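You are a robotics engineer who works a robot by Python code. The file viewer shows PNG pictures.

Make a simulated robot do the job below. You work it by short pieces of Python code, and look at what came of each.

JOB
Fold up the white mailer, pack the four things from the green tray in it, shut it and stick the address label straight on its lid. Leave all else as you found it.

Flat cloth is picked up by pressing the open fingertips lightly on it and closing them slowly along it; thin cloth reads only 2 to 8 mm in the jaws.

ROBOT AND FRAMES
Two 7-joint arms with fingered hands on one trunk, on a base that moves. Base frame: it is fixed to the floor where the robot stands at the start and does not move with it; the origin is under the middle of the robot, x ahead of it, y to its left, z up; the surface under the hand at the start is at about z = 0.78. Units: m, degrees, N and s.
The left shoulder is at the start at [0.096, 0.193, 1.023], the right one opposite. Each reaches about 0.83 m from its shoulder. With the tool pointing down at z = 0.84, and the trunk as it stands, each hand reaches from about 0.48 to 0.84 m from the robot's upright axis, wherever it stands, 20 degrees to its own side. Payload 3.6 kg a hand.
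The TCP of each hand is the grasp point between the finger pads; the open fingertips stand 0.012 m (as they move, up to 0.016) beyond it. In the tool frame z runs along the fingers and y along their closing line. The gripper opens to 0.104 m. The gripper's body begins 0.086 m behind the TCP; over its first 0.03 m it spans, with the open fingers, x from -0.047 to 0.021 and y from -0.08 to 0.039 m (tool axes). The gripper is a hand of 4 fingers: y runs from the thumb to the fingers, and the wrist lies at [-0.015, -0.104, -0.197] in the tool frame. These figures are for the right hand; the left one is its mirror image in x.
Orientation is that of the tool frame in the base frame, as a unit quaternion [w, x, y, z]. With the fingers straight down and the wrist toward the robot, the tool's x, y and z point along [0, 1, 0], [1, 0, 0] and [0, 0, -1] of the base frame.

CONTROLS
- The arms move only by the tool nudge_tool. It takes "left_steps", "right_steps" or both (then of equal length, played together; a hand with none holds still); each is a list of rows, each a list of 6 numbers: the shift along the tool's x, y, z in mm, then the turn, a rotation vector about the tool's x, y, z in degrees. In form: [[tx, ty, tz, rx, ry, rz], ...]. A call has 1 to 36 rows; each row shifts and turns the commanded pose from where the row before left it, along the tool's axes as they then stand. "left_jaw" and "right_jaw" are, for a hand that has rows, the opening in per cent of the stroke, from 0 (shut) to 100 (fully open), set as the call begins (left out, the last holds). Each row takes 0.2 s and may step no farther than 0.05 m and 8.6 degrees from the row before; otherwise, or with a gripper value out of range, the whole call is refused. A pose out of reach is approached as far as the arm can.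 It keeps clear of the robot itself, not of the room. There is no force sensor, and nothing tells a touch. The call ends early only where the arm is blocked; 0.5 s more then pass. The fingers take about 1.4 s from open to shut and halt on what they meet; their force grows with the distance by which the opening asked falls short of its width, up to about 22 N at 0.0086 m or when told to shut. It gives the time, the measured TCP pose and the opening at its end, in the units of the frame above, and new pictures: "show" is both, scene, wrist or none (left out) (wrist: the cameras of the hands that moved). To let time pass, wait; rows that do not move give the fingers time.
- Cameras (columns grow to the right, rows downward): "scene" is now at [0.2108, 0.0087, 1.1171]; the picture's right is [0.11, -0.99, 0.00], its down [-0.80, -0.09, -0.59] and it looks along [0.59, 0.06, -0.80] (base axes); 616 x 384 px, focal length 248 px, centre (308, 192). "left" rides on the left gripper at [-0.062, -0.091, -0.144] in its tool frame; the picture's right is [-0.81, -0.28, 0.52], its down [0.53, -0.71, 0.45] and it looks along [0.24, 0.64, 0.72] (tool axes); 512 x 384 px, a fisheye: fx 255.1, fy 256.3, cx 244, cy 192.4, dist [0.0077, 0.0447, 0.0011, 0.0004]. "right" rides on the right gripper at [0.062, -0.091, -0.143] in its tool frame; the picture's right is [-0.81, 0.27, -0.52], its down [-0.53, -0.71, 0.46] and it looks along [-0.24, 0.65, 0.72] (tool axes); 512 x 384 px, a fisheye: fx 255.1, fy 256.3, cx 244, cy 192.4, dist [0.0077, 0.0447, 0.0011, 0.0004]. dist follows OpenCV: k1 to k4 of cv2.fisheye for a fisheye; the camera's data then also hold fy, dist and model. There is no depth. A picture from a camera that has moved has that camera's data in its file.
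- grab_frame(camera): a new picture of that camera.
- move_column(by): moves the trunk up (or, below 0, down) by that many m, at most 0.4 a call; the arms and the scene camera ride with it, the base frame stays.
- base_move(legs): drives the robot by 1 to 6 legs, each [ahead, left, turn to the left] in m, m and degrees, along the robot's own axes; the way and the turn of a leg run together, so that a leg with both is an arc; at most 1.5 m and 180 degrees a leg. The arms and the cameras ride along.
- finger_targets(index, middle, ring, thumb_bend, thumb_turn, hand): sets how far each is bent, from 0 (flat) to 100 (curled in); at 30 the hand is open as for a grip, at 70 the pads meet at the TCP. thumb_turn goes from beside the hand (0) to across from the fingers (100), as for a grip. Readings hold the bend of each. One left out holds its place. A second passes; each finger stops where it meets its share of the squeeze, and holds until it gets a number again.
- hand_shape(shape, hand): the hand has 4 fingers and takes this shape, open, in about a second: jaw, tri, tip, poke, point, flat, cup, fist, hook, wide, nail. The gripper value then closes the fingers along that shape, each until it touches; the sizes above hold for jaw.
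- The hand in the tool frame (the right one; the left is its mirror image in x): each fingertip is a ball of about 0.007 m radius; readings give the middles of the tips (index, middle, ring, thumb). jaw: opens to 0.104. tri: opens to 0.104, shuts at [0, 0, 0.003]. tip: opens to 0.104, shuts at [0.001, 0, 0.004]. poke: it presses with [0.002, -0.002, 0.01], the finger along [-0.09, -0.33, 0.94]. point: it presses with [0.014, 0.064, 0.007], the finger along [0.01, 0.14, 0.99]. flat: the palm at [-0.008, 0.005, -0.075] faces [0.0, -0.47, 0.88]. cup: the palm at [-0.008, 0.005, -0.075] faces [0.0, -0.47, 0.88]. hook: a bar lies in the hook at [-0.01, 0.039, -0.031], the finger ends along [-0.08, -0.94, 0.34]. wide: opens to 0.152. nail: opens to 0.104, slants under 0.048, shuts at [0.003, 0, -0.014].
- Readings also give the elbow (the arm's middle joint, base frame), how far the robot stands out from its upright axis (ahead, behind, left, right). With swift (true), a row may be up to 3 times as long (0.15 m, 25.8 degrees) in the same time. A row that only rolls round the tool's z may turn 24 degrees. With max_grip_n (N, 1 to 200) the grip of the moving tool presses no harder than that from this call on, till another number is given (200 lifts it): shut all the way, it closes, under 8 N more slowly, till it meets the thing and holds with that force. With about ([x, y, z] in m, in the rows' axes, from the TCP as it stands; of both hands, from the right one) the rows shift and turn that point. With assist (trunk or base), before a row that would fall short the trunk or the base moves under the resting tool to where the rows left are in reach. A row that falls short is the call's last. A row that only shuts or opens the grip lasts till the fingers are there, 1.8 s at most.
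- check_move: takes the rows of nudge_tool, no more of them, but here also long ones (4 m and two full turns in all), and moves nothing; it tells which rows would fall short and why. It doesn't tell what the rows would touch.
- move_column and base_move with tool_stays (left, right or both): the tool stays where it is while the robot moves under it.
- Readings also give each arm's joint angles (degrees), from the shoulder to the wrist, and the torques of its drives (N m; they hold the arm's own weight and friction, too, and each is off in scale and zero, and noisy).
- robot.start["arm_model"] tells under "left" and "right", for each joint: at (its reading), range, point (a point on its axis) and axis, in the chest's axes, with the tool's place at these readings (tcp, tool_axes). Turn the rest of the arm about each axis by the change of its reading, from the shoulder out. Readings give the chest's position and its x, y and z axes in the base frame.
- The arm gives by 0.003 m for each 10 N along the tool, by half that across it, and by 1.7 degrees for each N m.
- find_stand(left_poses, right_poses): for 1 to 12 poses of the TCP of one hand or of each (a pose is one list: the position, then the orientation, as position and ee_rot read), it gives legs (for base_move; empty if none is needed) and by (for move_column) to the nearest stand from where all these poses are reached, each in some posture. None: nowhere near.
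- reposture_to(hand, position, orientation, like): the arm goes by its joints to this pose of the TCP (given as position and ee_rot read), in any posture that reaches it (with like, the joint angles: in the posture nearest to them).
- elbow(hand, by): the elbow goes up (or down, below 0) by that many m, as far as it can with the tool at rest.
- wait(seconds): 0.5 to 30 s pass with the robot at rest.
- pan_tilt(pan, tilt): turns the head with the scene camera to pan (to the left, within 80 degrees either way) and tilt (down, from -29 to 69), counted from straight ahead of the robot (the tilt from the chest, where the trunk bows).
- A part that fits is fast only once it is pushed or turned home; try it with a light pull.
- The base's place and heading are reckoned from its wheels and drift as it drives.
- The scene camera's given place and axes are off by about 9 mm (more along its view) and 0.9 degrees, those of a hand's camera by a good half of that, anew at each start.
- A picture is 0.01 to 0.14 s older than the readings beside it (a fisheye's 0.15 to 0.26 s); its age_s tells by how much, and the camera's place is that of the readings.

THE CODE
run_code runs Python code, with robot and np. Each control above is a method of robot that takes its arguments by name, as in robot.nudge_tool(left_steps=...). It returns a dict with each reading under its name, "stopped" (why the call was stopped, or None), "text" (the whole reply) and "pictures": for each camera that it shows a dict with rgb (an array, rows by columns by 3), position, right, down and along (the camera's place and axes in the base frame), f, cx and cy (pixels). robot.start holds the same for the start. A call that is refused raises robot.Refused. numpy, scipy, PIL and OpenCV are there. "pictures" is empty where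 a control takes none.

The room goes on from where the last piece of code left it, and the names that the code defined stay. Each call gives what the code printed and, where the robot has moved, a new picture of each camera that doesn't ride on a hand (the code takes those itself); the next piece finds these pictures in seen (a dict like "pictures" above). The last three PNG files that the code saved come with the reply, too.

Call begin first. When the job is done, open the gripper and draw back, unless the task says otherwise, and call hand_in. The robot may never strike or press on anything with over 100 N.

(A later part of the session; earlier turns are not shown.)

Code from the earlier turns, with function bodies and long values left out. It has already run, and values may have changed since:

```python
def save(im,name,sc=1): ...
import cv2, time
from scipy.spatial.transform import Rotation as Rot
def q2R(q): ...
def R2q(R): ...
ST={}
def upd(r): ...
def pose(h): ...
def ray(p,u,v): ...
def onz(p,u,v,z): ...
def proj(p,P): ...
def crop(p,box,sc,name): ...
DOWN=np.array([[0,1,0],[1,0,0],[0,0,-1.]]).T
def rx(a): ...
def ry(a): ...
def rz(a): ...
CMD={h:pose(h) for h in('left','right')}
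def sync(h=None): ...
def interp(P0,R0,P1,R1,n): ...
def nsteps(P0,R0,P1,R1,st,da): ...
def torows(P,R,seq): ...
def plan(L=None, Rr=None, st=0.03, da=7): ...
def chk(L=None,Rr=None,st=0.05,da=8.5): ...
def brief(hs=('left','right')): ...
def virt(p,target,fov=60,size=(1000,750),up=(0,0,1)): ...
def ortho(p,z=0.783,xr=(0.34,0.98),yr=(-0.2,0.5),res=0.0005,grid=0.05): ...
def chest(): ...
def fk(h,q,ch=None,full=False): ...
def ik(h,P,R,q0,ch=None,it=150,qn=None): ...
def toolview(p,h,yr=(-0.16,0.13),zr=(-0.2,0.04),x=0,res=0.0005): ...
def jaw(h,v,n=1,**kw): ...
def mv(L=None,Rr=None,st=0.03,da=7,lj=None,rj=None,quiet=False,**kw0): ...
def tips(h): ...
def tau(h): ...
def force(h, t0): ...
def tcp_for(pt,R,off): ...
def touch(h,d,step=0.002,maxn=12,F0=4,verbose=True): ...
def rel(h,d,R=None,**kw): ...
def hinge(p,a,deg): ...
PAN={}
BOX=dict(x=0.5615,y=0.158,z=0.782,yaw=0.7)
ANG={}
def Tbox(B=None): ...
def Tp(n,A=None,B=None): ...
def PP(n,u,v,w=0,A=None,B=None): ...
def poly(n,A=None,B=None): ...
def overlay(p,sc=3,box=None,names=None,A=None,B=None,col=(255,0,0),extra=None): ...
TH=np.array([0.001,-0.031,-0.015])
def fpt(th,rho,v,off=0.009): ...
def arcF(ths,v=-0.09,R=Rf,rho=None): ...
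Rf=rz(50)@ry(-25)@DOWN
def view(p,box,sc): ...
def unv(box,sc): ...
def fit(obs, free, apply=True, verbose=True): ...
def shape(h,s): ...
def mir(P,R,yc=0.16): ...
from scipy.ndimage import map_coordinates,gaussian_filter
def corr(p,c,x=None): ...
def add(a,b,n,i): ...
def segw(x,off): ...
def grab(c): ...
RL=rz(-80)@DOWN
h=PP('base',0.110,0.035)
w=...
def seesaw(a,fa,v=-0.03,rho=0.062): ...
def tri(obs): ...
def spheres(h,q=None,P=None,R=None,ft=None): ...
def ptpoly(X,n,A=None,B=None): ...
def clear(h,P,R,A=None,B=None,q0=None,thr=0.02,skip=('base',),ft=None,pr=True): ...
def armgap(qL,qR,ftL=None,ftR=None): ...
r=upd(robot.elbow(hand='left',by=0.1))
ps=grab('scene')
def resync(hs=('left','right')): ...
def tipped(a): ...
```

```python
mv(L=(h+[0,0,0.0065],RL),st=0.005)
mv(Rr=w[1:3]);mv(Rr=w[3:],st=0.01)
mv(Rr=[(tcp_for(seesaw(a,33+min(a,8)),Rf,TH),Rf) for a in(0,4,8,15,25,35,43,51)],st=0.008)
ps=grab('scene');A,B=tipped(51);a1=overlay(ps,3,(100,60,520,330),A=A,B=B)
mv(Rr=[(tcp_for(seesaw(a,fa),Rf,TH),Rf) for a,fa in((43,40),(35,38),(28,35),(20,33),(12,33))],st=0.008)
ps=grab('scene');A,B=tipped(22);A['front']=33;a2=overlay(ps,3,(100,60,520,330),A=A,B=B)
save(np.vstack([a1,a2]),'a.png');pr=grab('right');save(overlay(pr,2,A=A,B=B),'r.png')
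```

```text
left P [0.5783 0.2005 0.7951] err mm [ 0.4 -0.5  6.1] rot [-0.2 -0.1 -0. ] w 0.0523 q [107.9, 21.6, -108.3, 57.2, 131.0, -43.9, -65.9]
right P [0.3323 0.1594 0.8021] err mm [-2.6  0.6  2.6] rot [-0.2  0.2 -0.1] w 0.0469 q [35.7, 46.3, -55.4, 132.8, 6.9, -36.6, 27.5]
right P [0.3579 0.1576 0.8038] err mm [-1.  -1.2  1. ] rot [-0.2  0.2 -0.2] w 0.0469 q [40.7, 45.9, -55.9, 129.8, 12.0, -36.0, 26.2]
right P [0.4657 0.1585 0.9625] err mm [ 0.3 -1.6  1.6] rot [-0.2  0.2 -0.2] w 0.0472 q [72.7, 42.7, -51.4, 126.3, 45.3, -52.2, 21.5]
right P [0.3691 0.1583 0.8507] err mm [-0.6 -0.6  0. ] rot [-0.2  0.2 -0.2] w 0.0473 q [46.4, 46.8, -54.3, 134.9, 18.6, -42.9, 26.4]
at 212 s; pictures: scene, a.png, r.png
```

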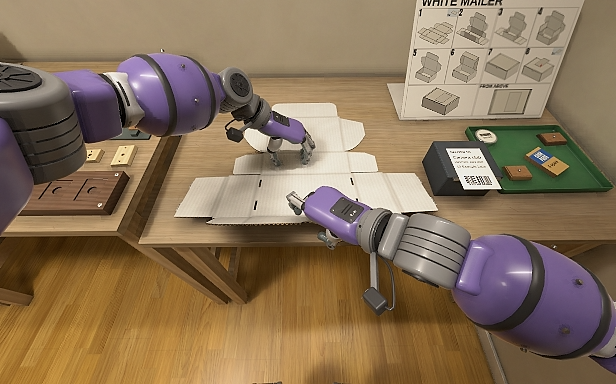

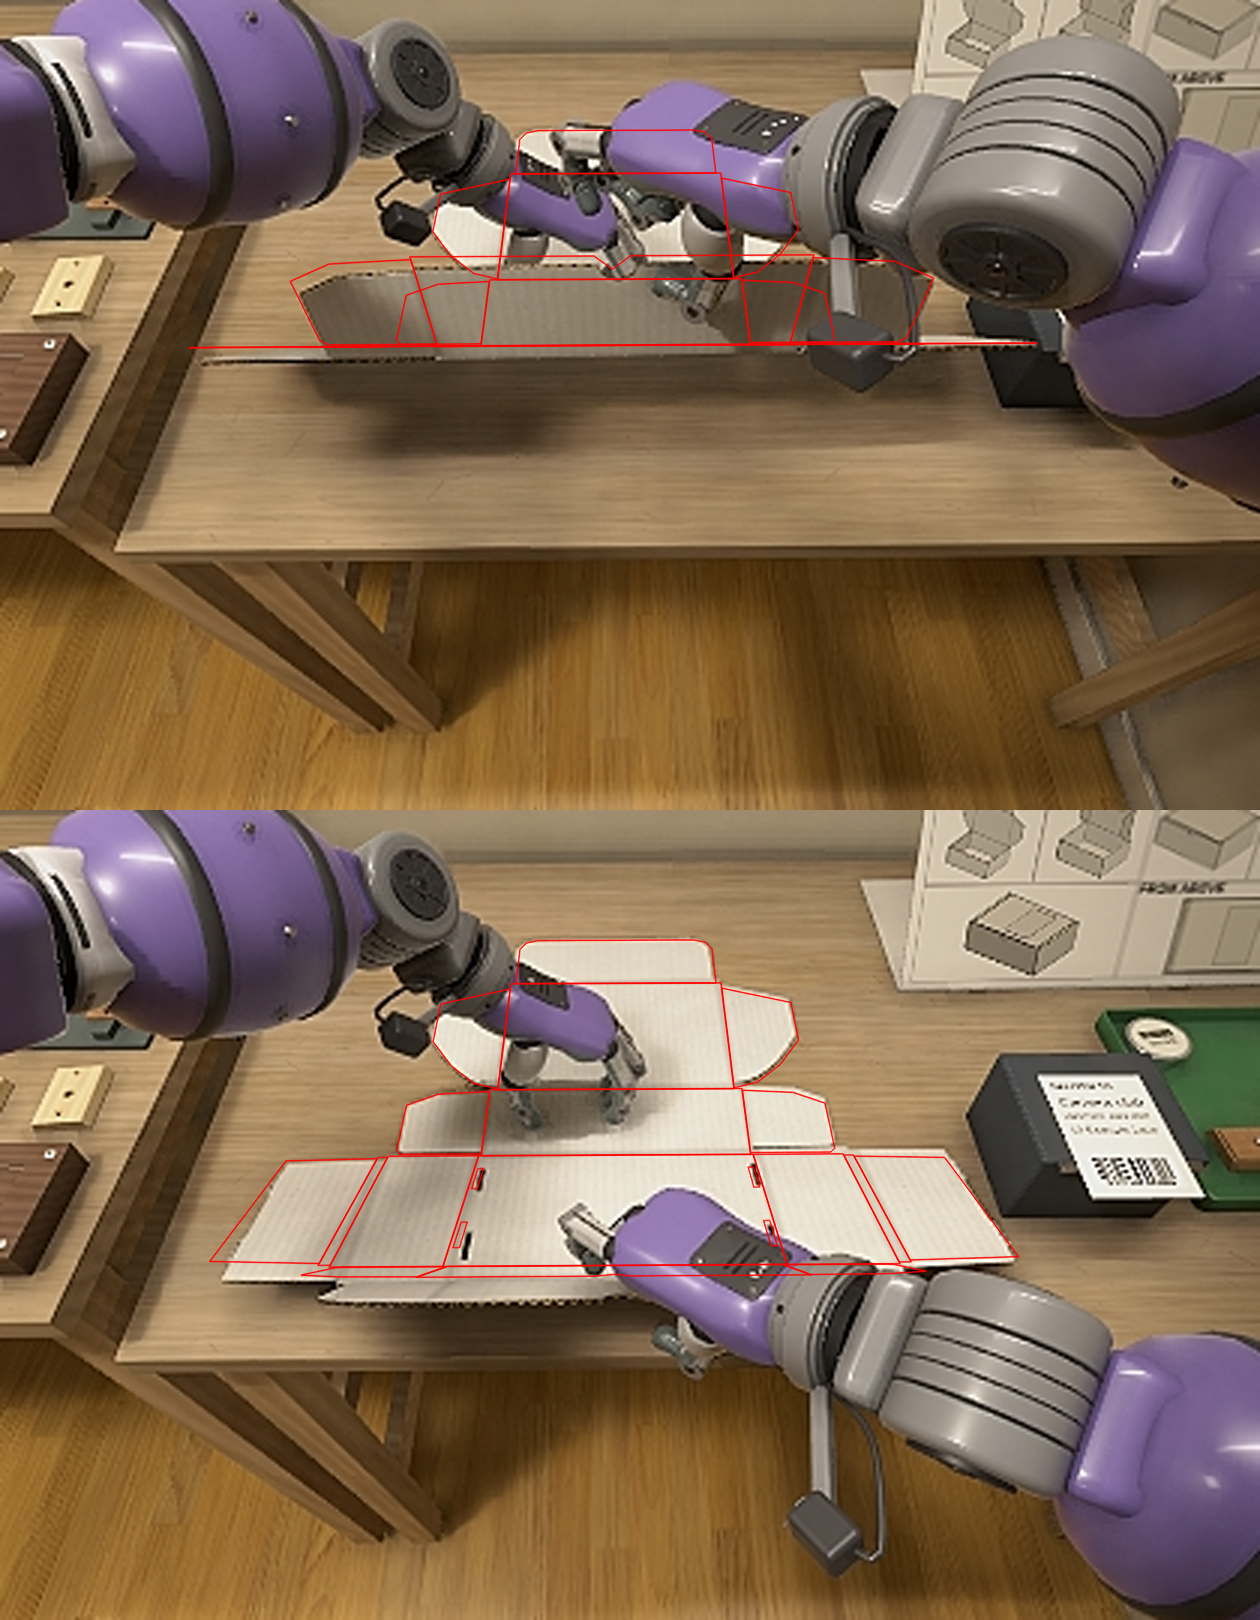

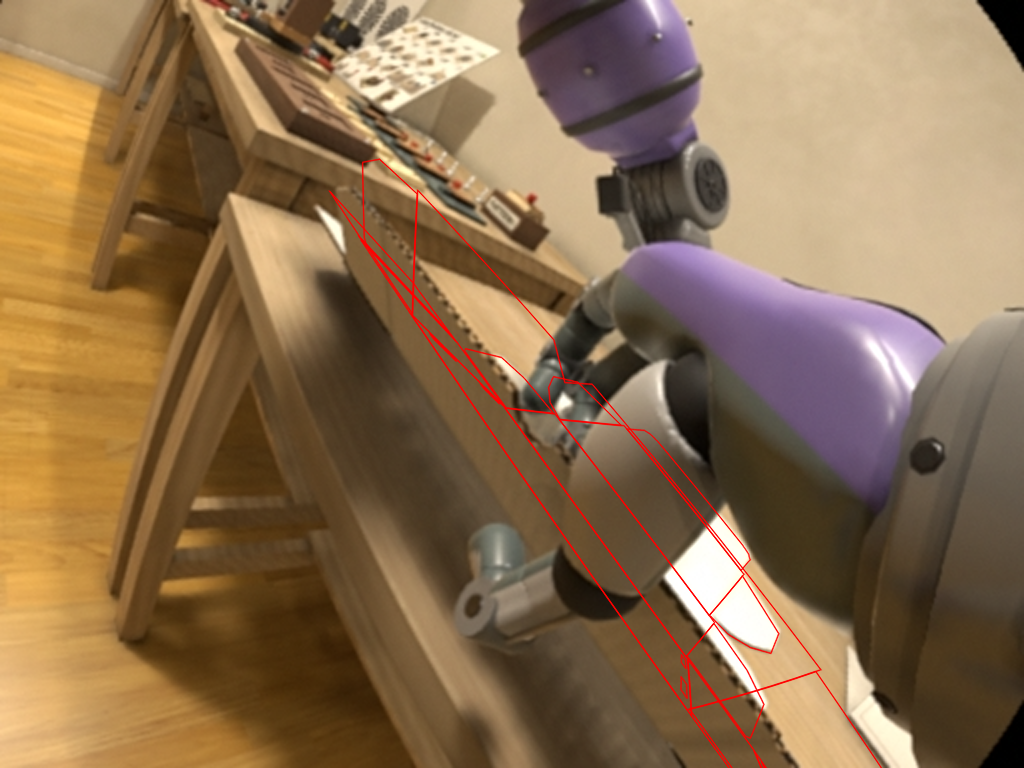

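```python
rel('right',[-0.01,0,0.075]);rel('right',[0.03,-0.10,0.02])
ps=grab('scene');A,B=tipped(22);A['front']=33;a1=overlay(ps,3,(100,60,520,330),A=A,B=B)
rel('left',[0,0,0.012],st=0.004);rel('left',[-0.015,0.03,0.07],st=0.015)
ps=grab('scene');a2=view(ps,(100,60,520,330),3)
save(np.vstack([a1,a2]),'a.png');pr=grab('right');save(pr['rgb'],'r.png',2)
```

```text
NOTE ['right hand out of reach, approached as far as the arm can: row 3 (row 3: joint 4 at its end (1 is at the shoulder); short by 0.009 m and 0.0 degrees)']
STOPPED None
right P [0.3617 0.1583 0.9165] err mm [ 2.  -0.6 -9.2] rot [-0.2  0.1 -0.3] w 0.0473 q [53.9, 47.6, -51.9, 144.0, 25.2, -54.1, 30.0]
right P [0.3942 0.0588 0.9357] err mm [ 2.5  0.5 -0.8] rot [0.1 0.1 0. ] w 0.0473 q [56.6, 71.7, -45.9, 139.5, 49.7, -31.8, 20.3]
left P [0.5795 0.2006 0.8017] err mm [ 1.6 -0.4  0.7] rot [ 0.1 -0.1 -0. ] w 0.0521 q [109.0, 21.9, -108.4, 58.4, 130.2, -44.1, -64.4]
left P [0.5634 0.2306 0.8723] err mm [ 0.5 -0.4  1.3] rot [ 0.1 -0.1 -0. ] w 0.0521 q [118.2, 31.3, -109.8, 72.4, 128.6, -46.0, -57.6]
at 217 s; pictures: scene, a.png, r.png
```

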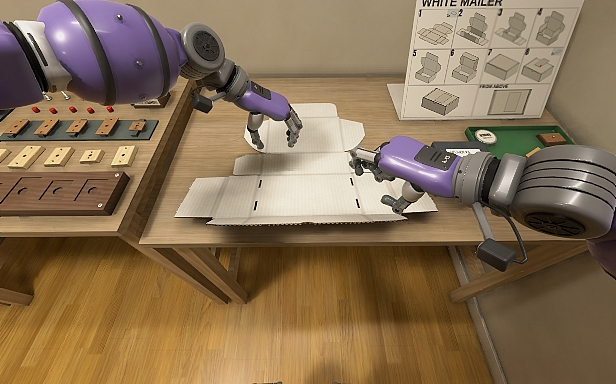

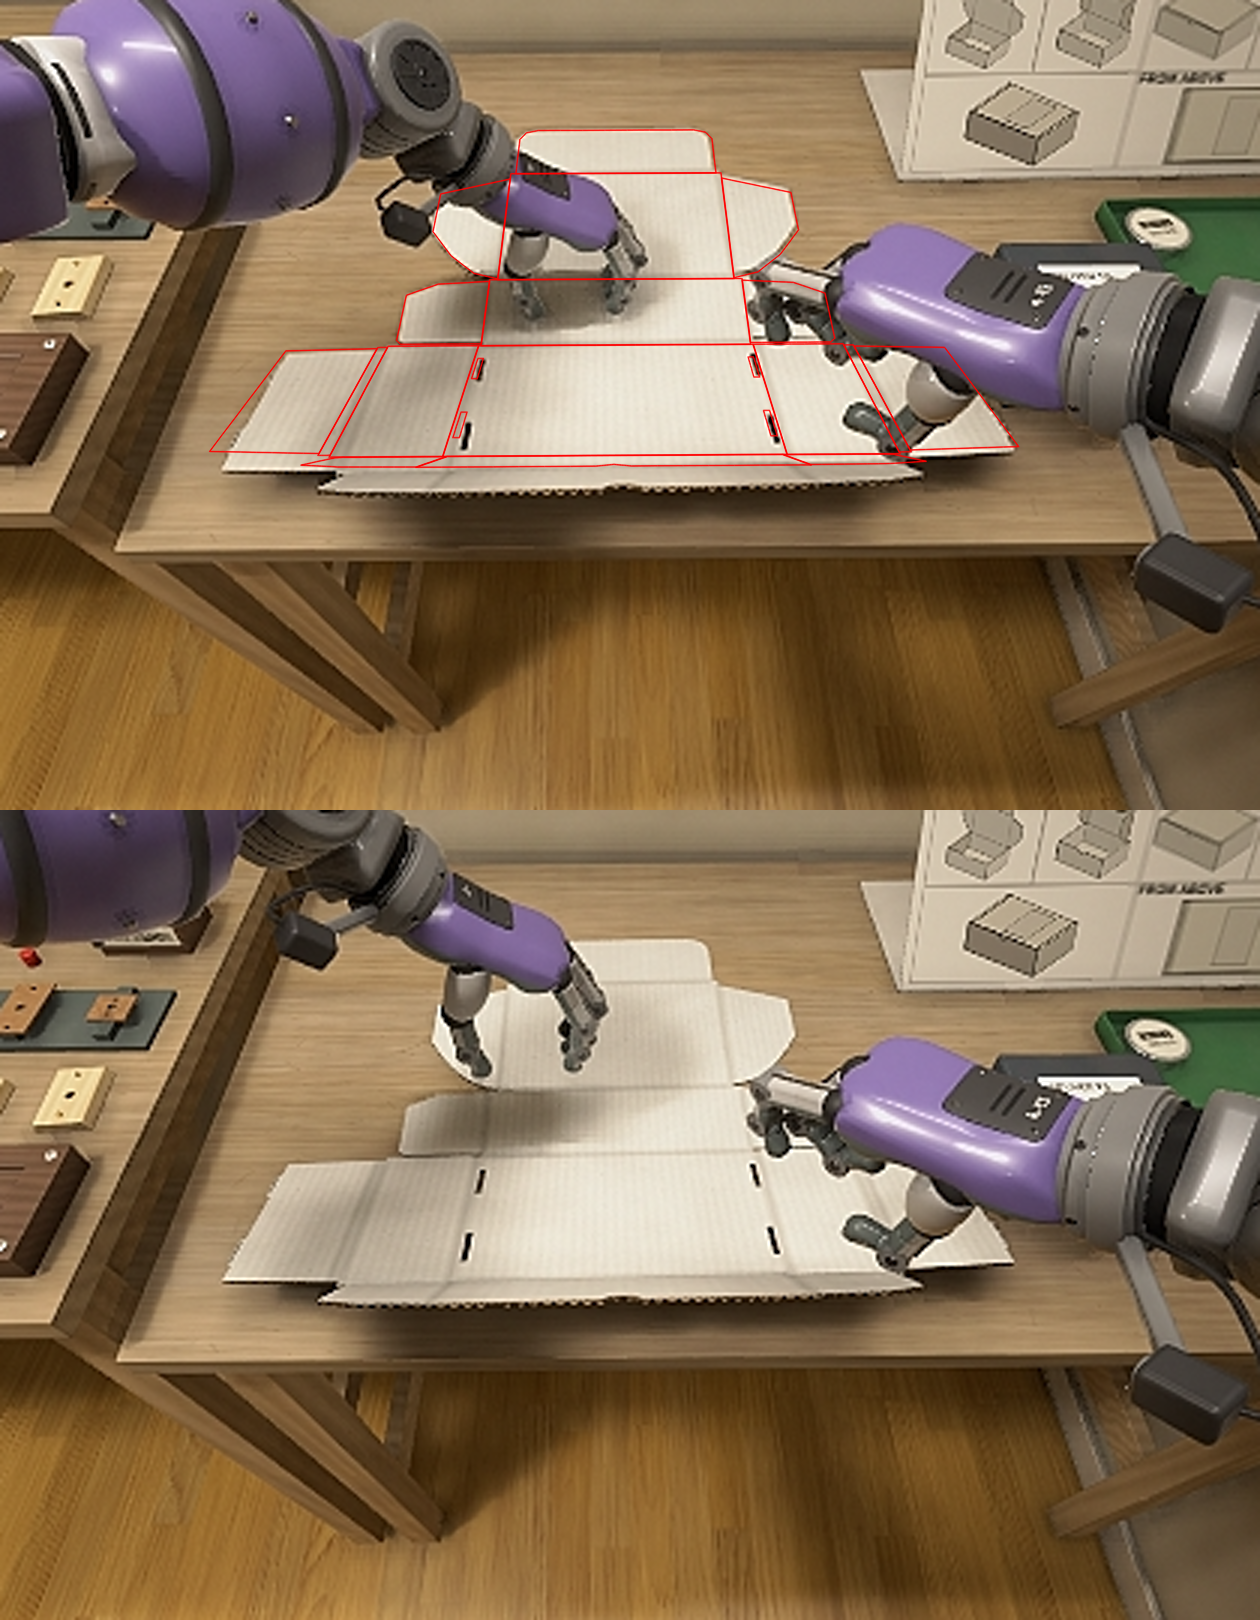

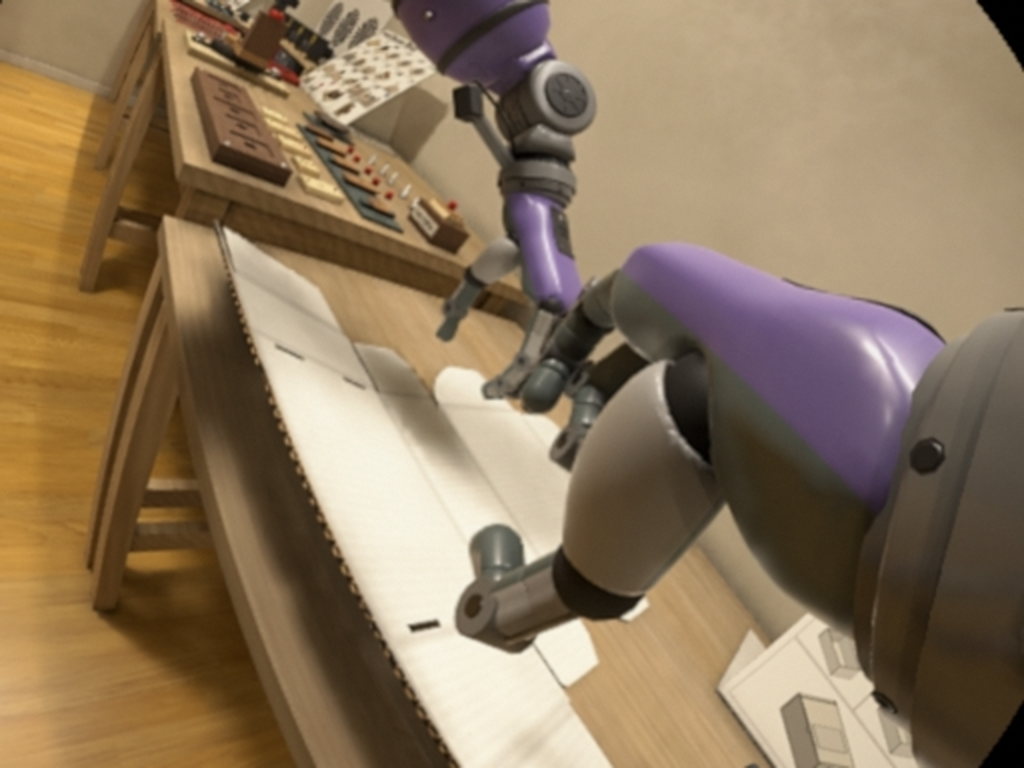

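```python
resync()
BOX.update(x=0.469,y=0.163,yaw=1.8)
RL=rz(-88)@DOWN
hb=PP('base',0.022,0.005)
mv(L=[(hb+[0,0,0.08],RL)],lj=85)
mv(L=[(hb+[0,0,0.035],RL)])
mv(L=[(hb+[0,0,0.005],RL)],st=0.006)
ANG.update(back=14,front=33)
ps=grab('scene');save(overlay(ps,3,(100,60,520,330)),'a.png');pl=grab('left');save(overlay(pl,2.5),'l.png')
def Rth(t): return rz(np.interp(t,[45,90],[50,78]))@ry(-22)@DOWN
qL=ST['left_joint angles']
for t in(33,60,90,120,130):
    A=dict(ANG,front=t);P=tcp_for(fpt(t,0.062,-0.04),Rth(t),TH)
    qR,_=clear('right',P,Rth(t),A,thr=0.012);clear('left',*pose('left'),A,thr=0.012);print(t,armgap(qL,qR))
```

```text
left resync mm [-0.2  0.8  1.1] [ 0.12  0.17 -0.01]
right resync mm [ 0.7  0.5 -0.7] [ 0.29 -0.03  0.32]
left P [0.4926 0.1693 0.8639] err mm [1.8 0.6 1.4] rot [ 0.1  0.  -0.1] w 0.0893 q [121.0, 29.8, -113.6, 88.3, 122.6, -38.8, -49.1]
left P [0.4907 0.1702 0.8168] err mm [-0.1  1.5 -0.7] rot [ 0.1 -0.1 -0.1] w 0.0893 q [115.1, 28.2, -114.5, 84.4, 122.0, -35.7, -53.2]
left P [0.4908 0.1673 0.7922] err mm [-0.  -1.4  4.7] rot [-0.7 -0.5 -0.1] w 0.0884 q [112.3, 27.3, -114.9, 82.3, 122.8, -33.4, -56.0]
right ik 0.0000 [ 42.  48. -54. 130.  18. -38.  23.] {'thumb-front': -3}
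left ik 0.0000 [ 112.   27. -115.   82.  123.  -33.  -56.] {}
33 (71, 'palm', 'ring')
right ik 0.0000 [ 54.  50. -59. 128.  39. -35.  10.] {'thumb-front': 0}
left ik 0.0000 [ 112.   27. -115.   82.  123.  -33.  -56.] {}
60 (54, 'palm', 'ring')
right ik 0.0000 [ 71.  50. -67. 115.  85. -34. -33.] {'index-front': 2, 'thumb-front': 0}
left ik 0.0000 [ 112.   27. -115.   82.  123.  -33.  -56.] {}
90 (35, 'palm', 'ring')
right ik 0.0000 [ 73.  46. -66. 108.  91. -36. -40.] {'index-front': 7, 'thumb-front': -1}
left ik 0.0000 [ 112.   27. -115.   82.  123.  -33.  -56.] {}
120 (3, 'palm', 'ring')
right ik 0.0000 [ 73.  45. -66. 105.  93. -37. -42.] {'index-front': 9, 'thumb-front': -1}
left ik 0.0000 [ 112.   27. -115.   82.  123.  -33.  -56.] {}
130 (-4, 'palm', 'ring')
at 220 s; pictures: scene, a.png, l.png
```

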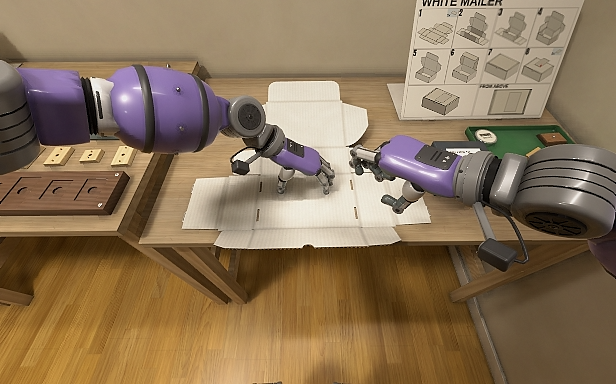

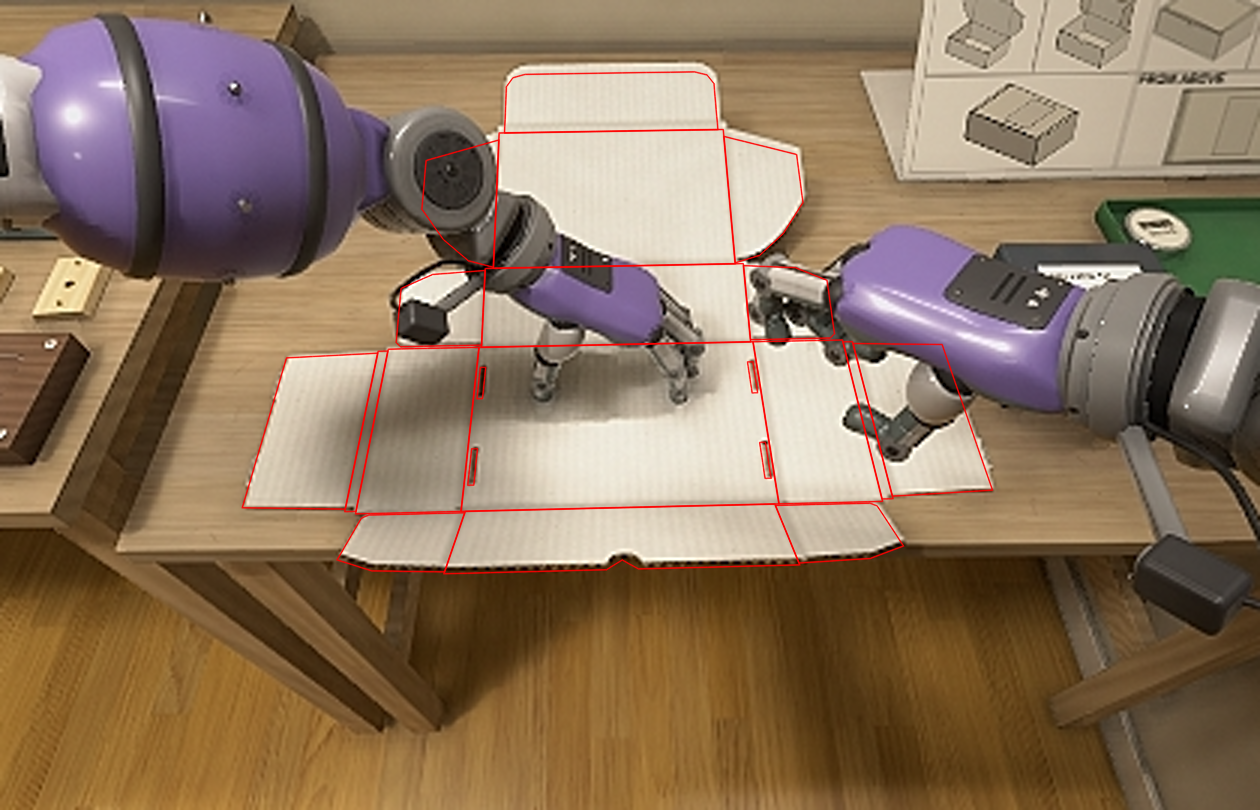

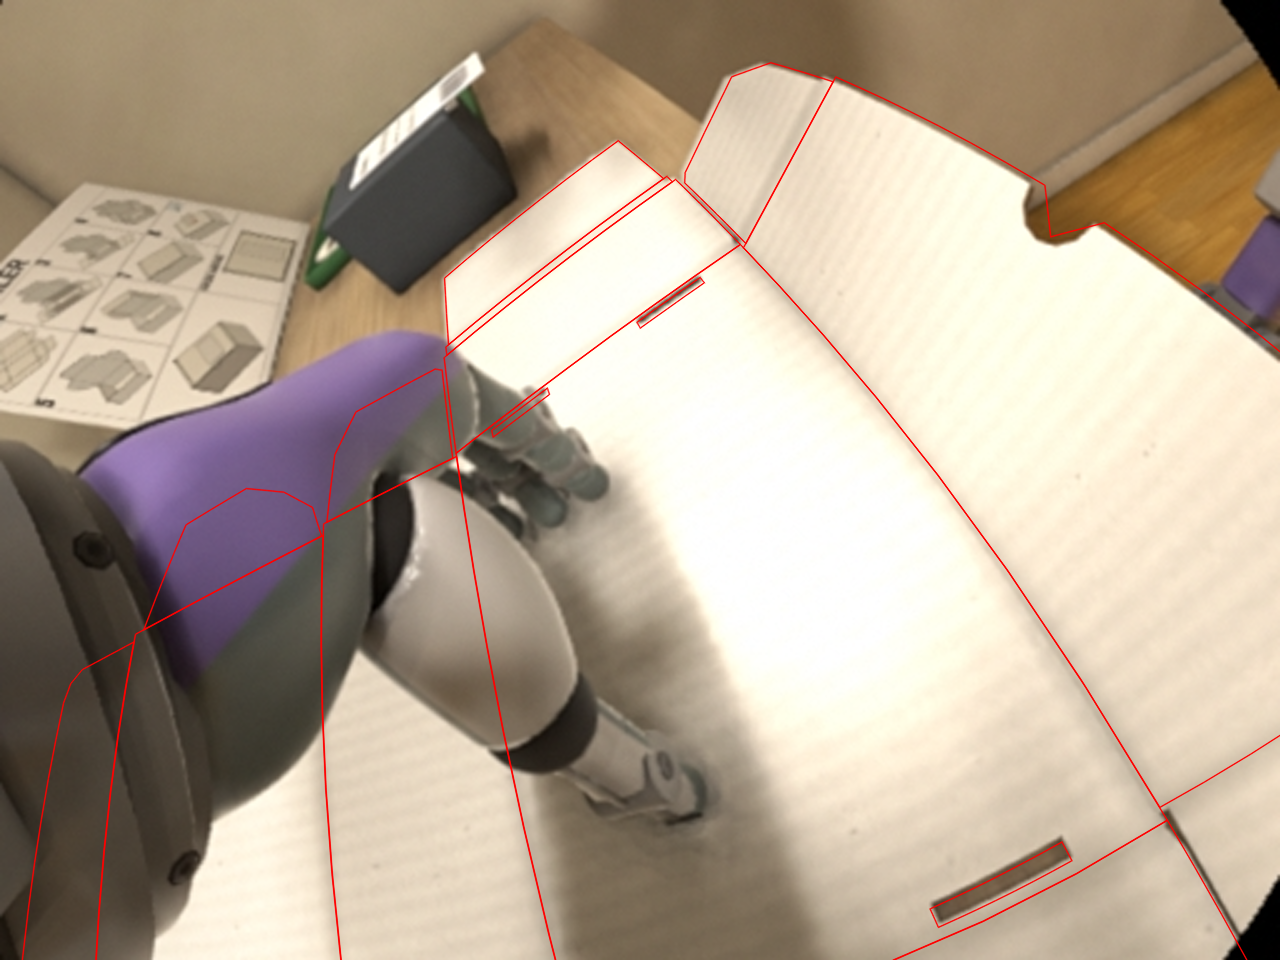

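```python
ANG.update(back=16,front=34.5)
def Rth(t): return ry(np.interp(t,[50,100],[0,-20]))@rz(np.interp(t,[45,90],[50,75]))@ry(-20)@DOWN
for t in(33,60,90,120,130):
    A=dict(ANG,front=t);P=tcp_for(fpt(t,0.062,-0.03),Rth(t),TH)
    qR,_=clear('right',P,Rth(t),A,thr=0.012);print(t,armgap(qL,qR))
def FA(ts,v=-0.03,rho=0.062,off=0.009): return [(tcp_for(fpt(t,rho,v,off),Rth(t),TH),Rth(t)) for t in ts]
p_=fpt(34,0.062,-0.03)
w=[(tcp_for([0.345,0.09,0.87],Rth(0),TH),Rth(0)),(tcp_for([0.311,p_[1],0.835],Rth(0),TH),Rth(0)),(tcp_for([0.314,p_[1],0.80],Rth(0),TH),Rth(0)),(tcp_for(p_-[0,0,0.006],Rth(0),TH),Rth(0))]
r=chk(Rr=w+FA([35,45,60,75,90,105,120]))
if 'every row' in r['text']:
    rel('left',[0,0,-0.002])
    mv(Rr=w[:3]);mv(Rr=w[3:]+FA([35,45,60,75,90,105]),st=0.008)
    ps1=grab('scene');pl1=grab('left')
    mv(Rr=FA([95,85,75,62]),st=0.008)
    ps=grab('scene');pl=grab('left')
    save(np.hstack([overlay(ps1,4,(190,130,420,270),A=dict(ANG,front=105)),overlay(ps,4,(190,130,420,270),A=dict(ANG,front=79))]),'a.png')
    save(np.hstack([overlay(pl1,1.8,A=dict(ANG,front=105)),overlay(pl,1.8,A=dict(ANG,front=79))]),'l.png')
```

```text
right ik 0.0000 [ 44.  45. -56. 130.  18. -43.  23.] {'thumb-front': -3}
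33 (70, 'palm', 'ring')
right ik 0.0000 [ 52.  48. -58. 129.  30. -38.  13.] {'thumb-front': 0}
60 (56, 'palm', 'ring')
right ik 0.0000 [ 65.  50. -68. 123.  51. -28. -16.] {'index-front': 2, 'thumb-front': -1}
90 (45, 'palm', 'ring')
right ik 0.0002 [ 69.  48. -70. 118.  53. -24. -21.] {'index-front': 9, 'thumb-front': -1}
120 (16, 'palm', 'ring')
right ik 0.0000 [ 70.  48. -71. 115.  56. -23. -23.] {'thumb-front': -1}
130 (6, 'palm', 'ring')
every row is in reach
right fingertips at the last pose, as now bent (base frame): [[0.425, 0.187, 0.865], [0.417, 0.143, 0.882], [0.428, 0.133, 0.893], [0.419, 0.131, 0.84]]
left P [0.4912 0.1674 0.7924] err mm [ 0.4 -1.3  6.9] rot [-0.9 -0.7  0.2] w 0.0878 q [112.0, 27.5, -114.6, 82.2, 122.8, -33.3, -56.4]
right P [0.3377 0.1557 0.7944] err mm [ 0.9  1.2 -2.1] rot [-0.1 -0.3 -0.1] w 0.0473 q [39.9, 45.6, -57.0, 131.9, 12.1, -41.9, 25.5]
right P [0.4104 0.1631 0.8456] err mm [-2.4 -0.6  0.8] rot [-0.1  0.  -0.1] w 0.0464 q [71.8, 50.5, -75.3, 121.9, 43.3, -22.8, -9.4]
right P [0.3762 0.1602 0.8311] err mm [-0.3  1.7  0. ] rot [ 0.  -0.1  0.4] w 0.0479 q [55.5, 48.4, -62.3, 128.5, 29.6, -36.2, 14.0]
at 230 s; pictures: scene, a.png, l.png
```

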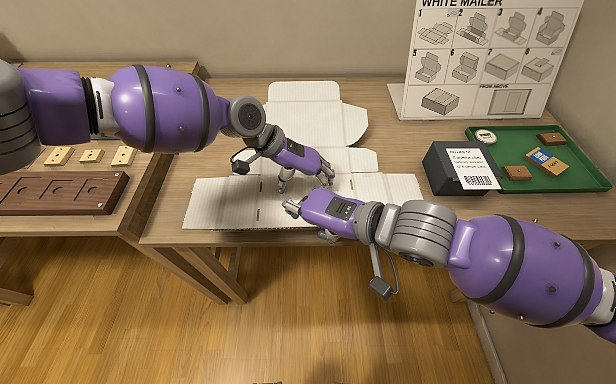

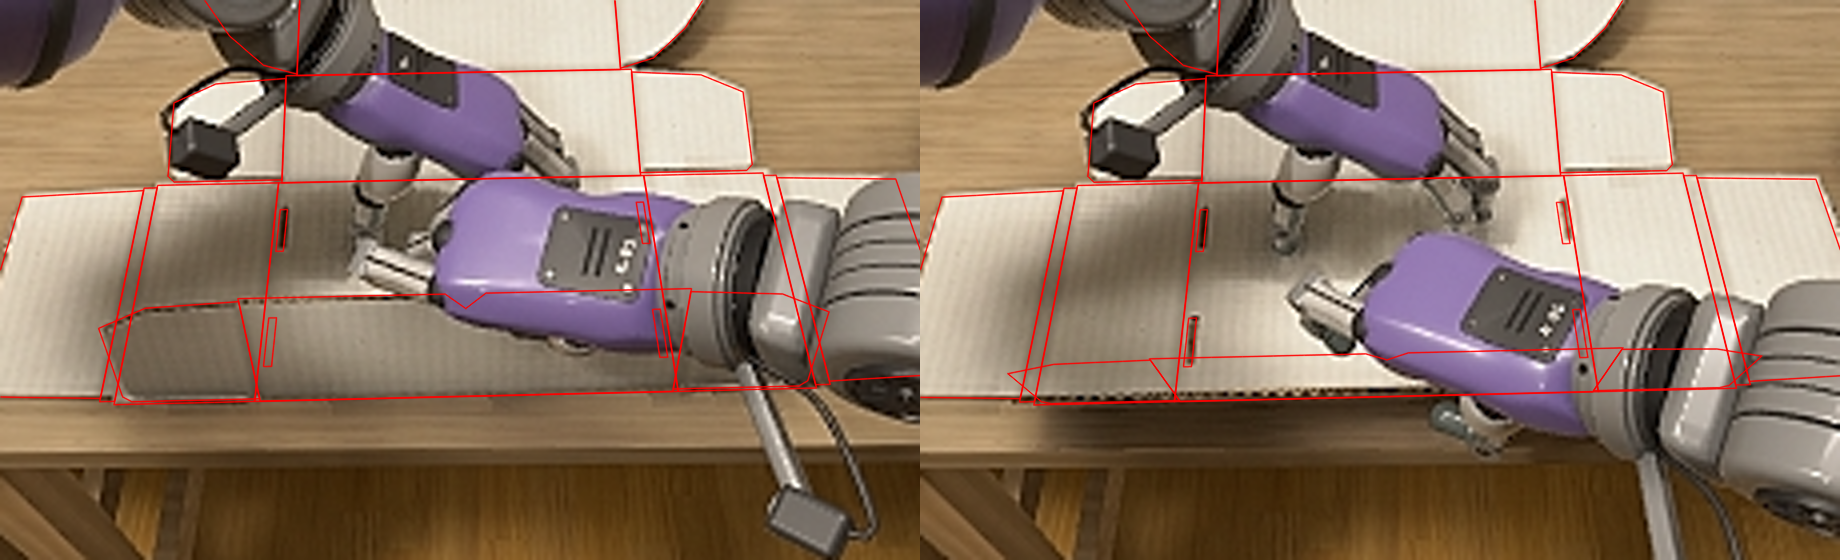

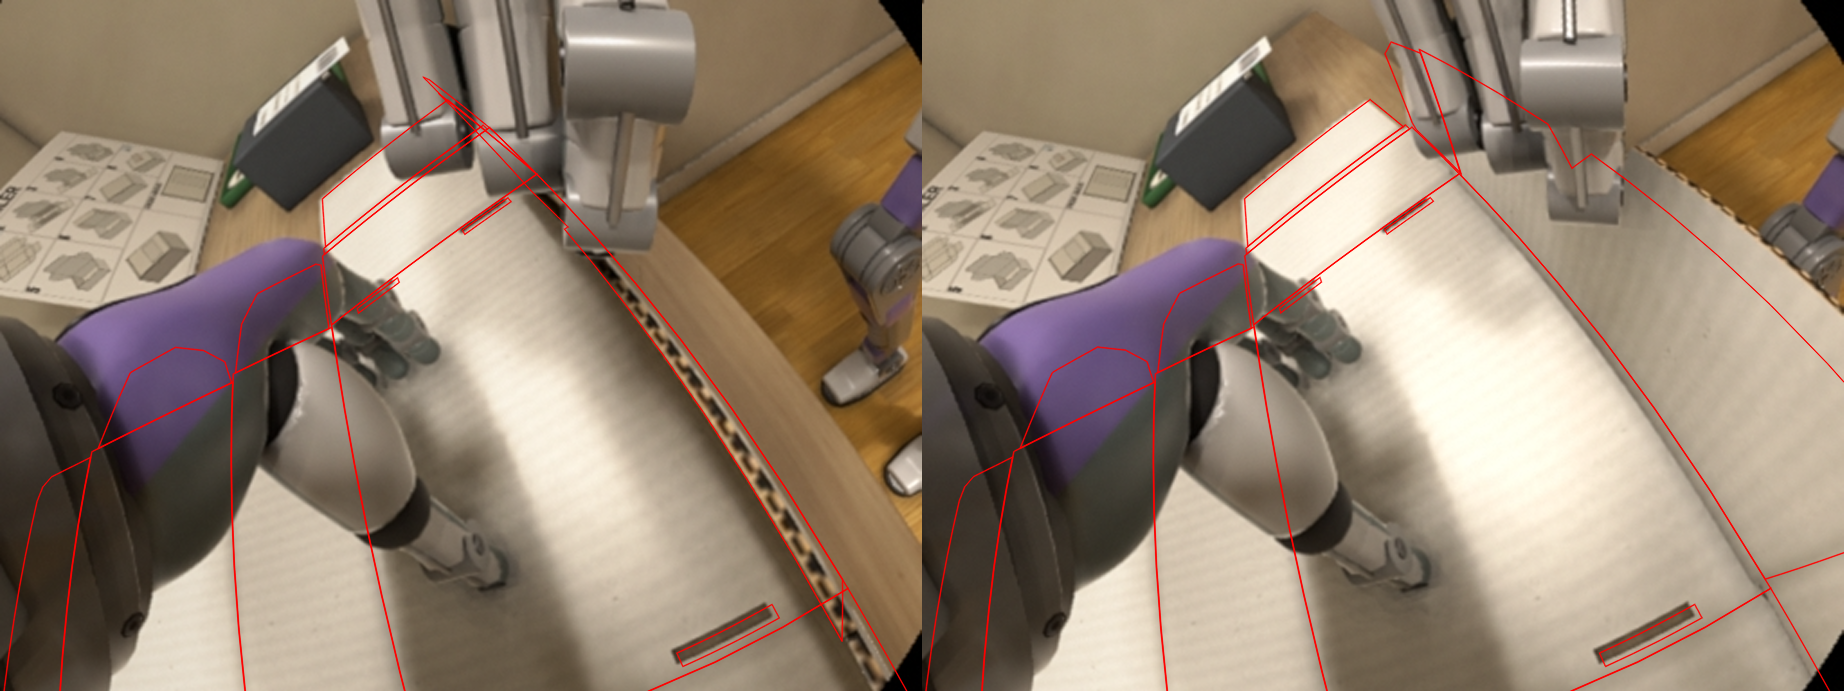

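```python
def fit_angle_left(pl,name='front',lo=20,hi=170):
    # top edge of the front wall: darkest/most contrasty line in the left camera
    g=gaussian_filter(pl['rgb'].astype(float).mean(2),0.7); gm=np.hypot(*np.gradient(g))
    best=[]
    for t in np.arange(lo,hi,0.5):
        T=Tp(name,dict(ANG,**{name:t}));Q=np.array([(T@np.array([-0.150,v,-0.001,1]))[:3] for v in np.linspace(0.03,0.11,40)])
        uv=proj(pl,Q);ok=(uv[:,0]>3)&(uv[:,0]<500)&(uv[:,1]>3)&(uv[:,1]<380)
        if ok.sum()>8: best.append((map_coordinates(gaussian_filter(gm,1.5),[uv[ok,1],uv[ok,0]],order=1).mean(),t))
    return max(best)
print('held',fit_angle_left(pl1),'back',fit_angle_left(pl))
mv(Rr=FA([50]),st=0.008);pl=grab('left');print('rest',fit_angle_left(pl))
robot.wait(seconds=3);pl=grab('left');print('rest later',fit_angle_left(pl))
mv(Rr=FA([60,75,90,105]),st=0.008);pl=grab('left');print('held',fit_angle_left(pl))
robot.wait(seconds=10)
mv(Rr=FA([95,85,75,62,50]),st=0.008);pl=grab('left');a=fit_angle_left(pl);print('rest',a)
save(overlay(pl,2,A=dict(ANG,front=a[1])),'l.png')
```

```text
held (np.float64(19.446944987180537), np.float64(104.0)) back (np.float64(22.276141551963217), np.float64(70.5))
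right P [0.3689 0.159  0.821 ] err mm [-0.9  3.1  0.3] rot [-0.2 -0.1 -0.1] w 0.0479 q [50.3, 45.9, -58.7, 129.8, 24.0, -42.7, 21.7]
rest (np.float64(20.703987483729925), np.float64(69.5))
rest later (np.float64(22.322690525239132), np.float64(69.0))
right P [0.4119 0.1645 0.8448] err mm [-0.9  0.8  0. ] rot [ 0.  -0.1 -0.1] w 0.0462 q [71.0, 50.5, -74.6, 121.6, 44.0, -22.5, -10.6]
held (np.float64(21.269788281117552), np.float64(104.0))
right P [0.3686 0.1549 0.8217] err mm [-1.2 -1.   1. ] rot [ 0.  -0.1 -0.1] w 0.0473 q [49.4, 46.3, -57.6, 130.0, 24.5, -42.4, 21.0]
rest (np.float64(21.659042479120348), np.float64(70.0))
at 249 s; pictures: scene, l.png
```

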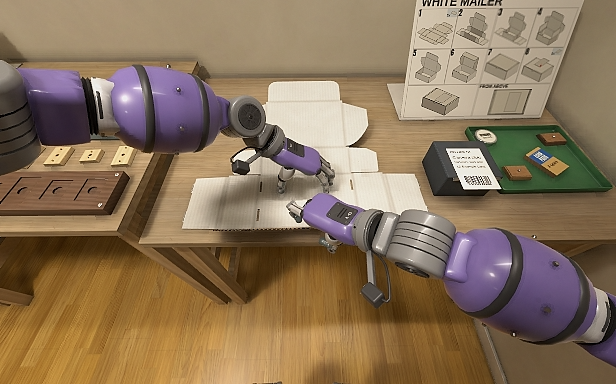

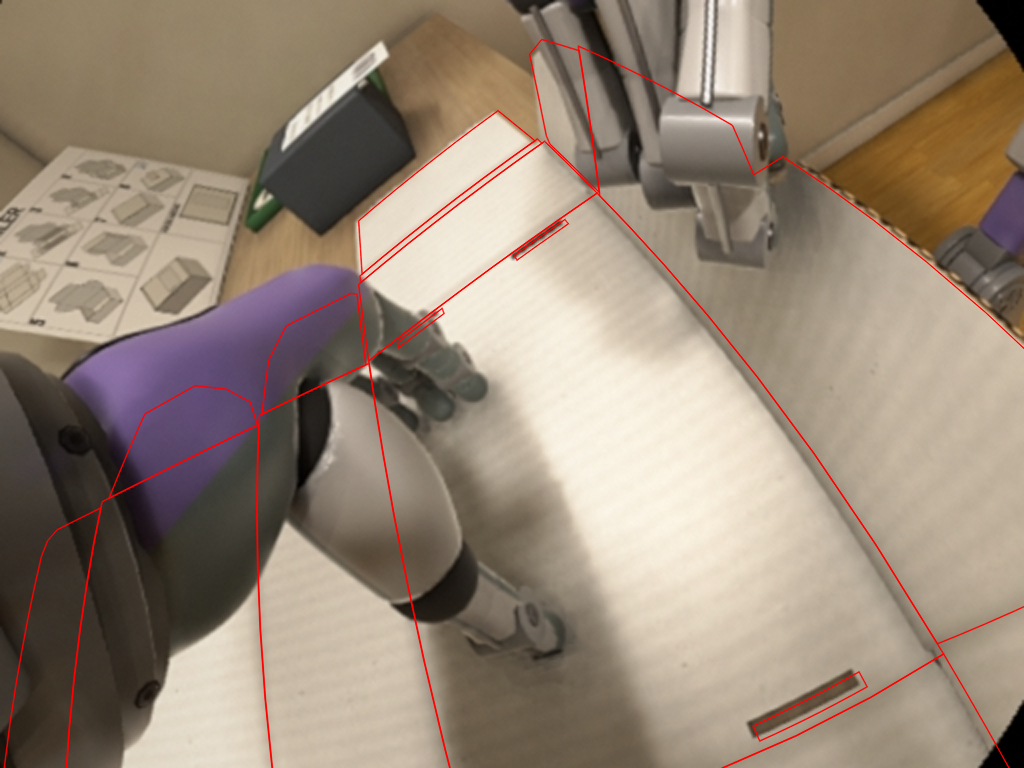

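```python
mv(Rr=FA([60,75,90,105,115,125]),st=0.008);pl1=grab('left');print('held',fit_angle_left(pl1))
mv(Rr=FA([115,105,95,85,72]),st=0.008);pl=grab('left');a=fit_angle_left(pl);print('rest',a)
ANG['front']=a[1]
save(np.hstack([overlay(pl1,1.8,A=dict(ANG,front=125)),overlay(pl,1.8)]),'l.png')
```

```text
right P [0.4332 0.1651 0.8391] err mm [-0.4  0.7  0.6] rot [ 0.2  0.1 -0.3] w 0.0468 q [75.1, 48.8, -77.9, 116.8, 47.9, -19.9, -12.6]
held (np.float64(28.58665983012912), np.float64(124.0))
right P [0.3814 0.1617 0.8385] err mm [-1.6  1.3  0.9] rot [ 0.5 -0.1  0.2] w 0.0471 q [60.2, 50.2, -65.8, 127.3, 35.1, -31.3, 6.6]
rest (np.float64(22.143681204535195), np.float64(87.0))
at 254 s; pictures: scene, l.png
```

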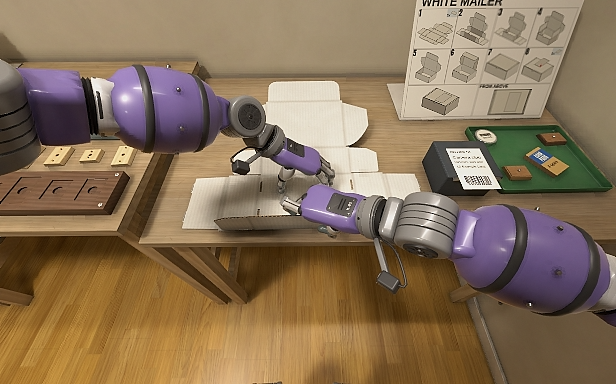

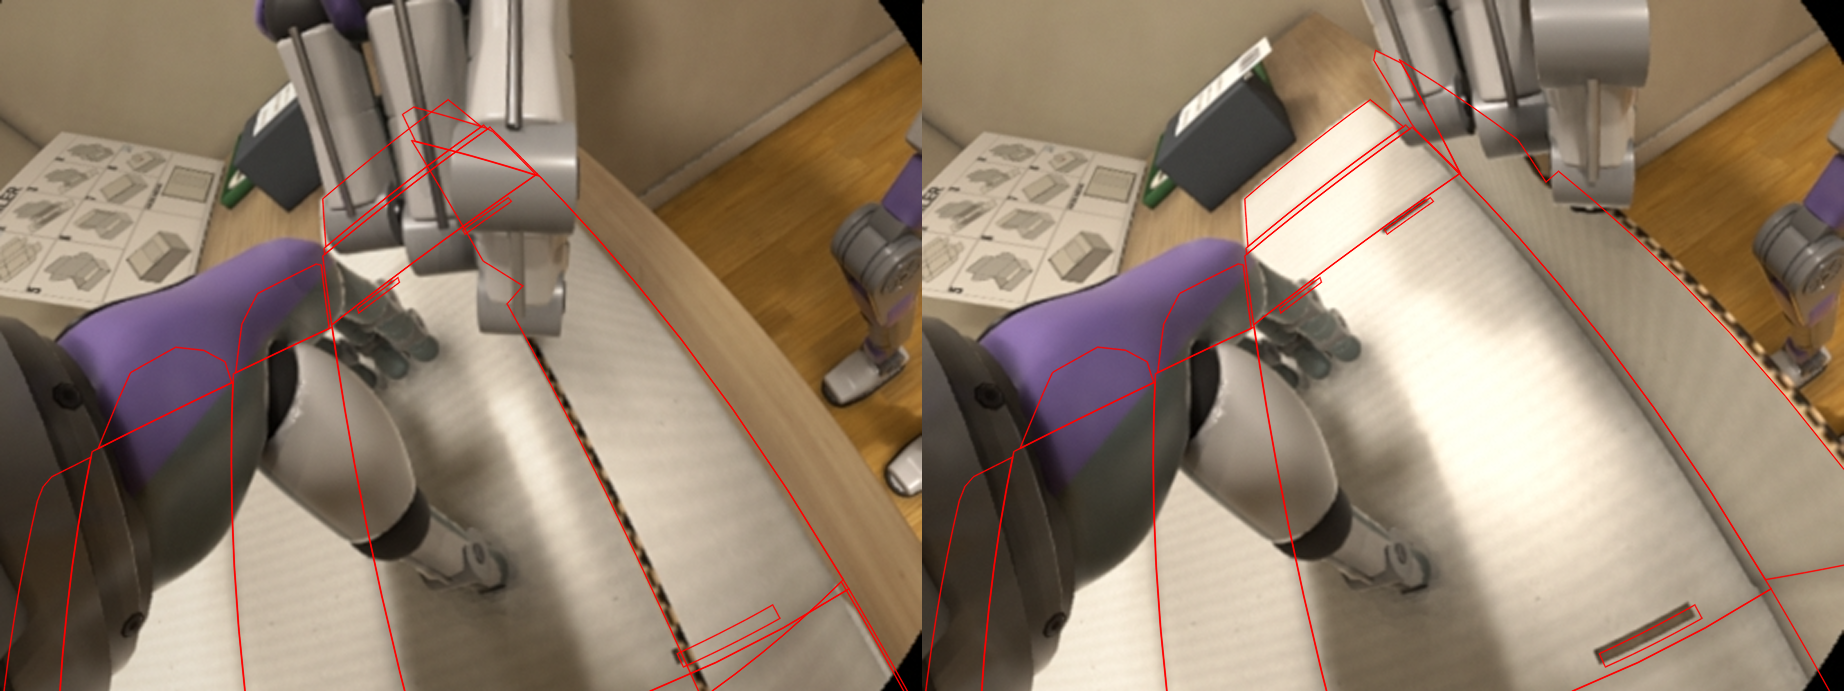

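```python
mv(Rr=FA([85,100,115,127]),st=0.008);pl1=grab('left');print('held',fit_angle_left(pl1))
mv(Rr=FA([115,105,95,85,75]),st=0.008);pl=grab('left');a=fit_angle_left(pl);print('rest',a)
ANG['front']=a[1]
rel('right',[-0.005,-0.02,0.04]);
mv(Rr=[([0.42,0.0,0.92],rz(75)@ry(-20)@DOWN)])
RL=rz(-75)@DOWN
hb=PP('base',-0.033,0.0)
rel('left',[0,0,0.012],st=0.005)
mv(L=[(hb+[0,0,0.02],RL)],lj=70,st=0.015)
clear('left',*pose('left'))
mv(L=[(hb+[0,0,0.004],RL)],st=0.006)
ps=grab('scene');pr=grab('right');save(overlay(ps,3,(100,40,520,300)),'a.png');save(overlay(pr,2),'r.png')
```

```text
right P [0.4327 0.164  0.8374] err mm [-2.8 -0.4 -0.1] rot [ 0.2  0.1 -0.2] w 0.0465 q [75.3, 49.0, -78.2, 116.5, 49.1, -19.4, -13.8]
held (np.float64(28.607405486937925), np.float64(124.0))
right P [0.3858 0.1609 0.8391] err mm [ 0.7 -0.  -0. ] rot [ 0.2 -0.  -0.2] w 0.0471 q [61.8, 50.3, -66.7, 126.5, 37.0, -30.4, 4.2]
rest (np.float64(23.231654509319338), np.float64(91.0))
right P [0.382  0.1415 0.8768] err mm [ 1.9  0.6 -2.3] rot [ 0.  0. -0.] w 0.0469 q [65.1, 56.0, -64.8, 132.7, 42.3, -32.4, 4.9]
right P [0.4203 0.0015 0.9207] err mm [0.3 1.5 0.7] rot [ 0.1 -0.1  0.1] w 0.0469 q [79.6, 72.2, -63.5, 113.8, 121.0, -43.1, -57.7]
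left P [0.4908 0.1676 0.7988] err mm [-0.  -1.1  1.3] rot [ 0.1 -0.2  0.1] w 0.0892 q [113.2, 27.3, -115.1, 82.9, 122.1, -34.1, -54.5]
left P [0.4351 0.1613 0.8033] err mm [-0.9 -0.7  0.8] rot [ 0.1  0.  -0.3] w 0.0721 q [128.5, 22.7, -138.9, 102.8, 91.2, -7.5, -0.3]
left ik 0.0000 [ 129.   23. -139.  103.   91.   -8.   -0.] {'thumb-front': 20}
left P [0.4376 0.1585 0.7955] err mm [ 1.6 -3.5  9. ] rot [-0.3 -0.4 -0.2] w 0.0731 q [124.9, 25.1, -134.6, 101.8, 88.0, -10.7, -0.5]
at 265 s; pictures: scene, a.png, r.png
```

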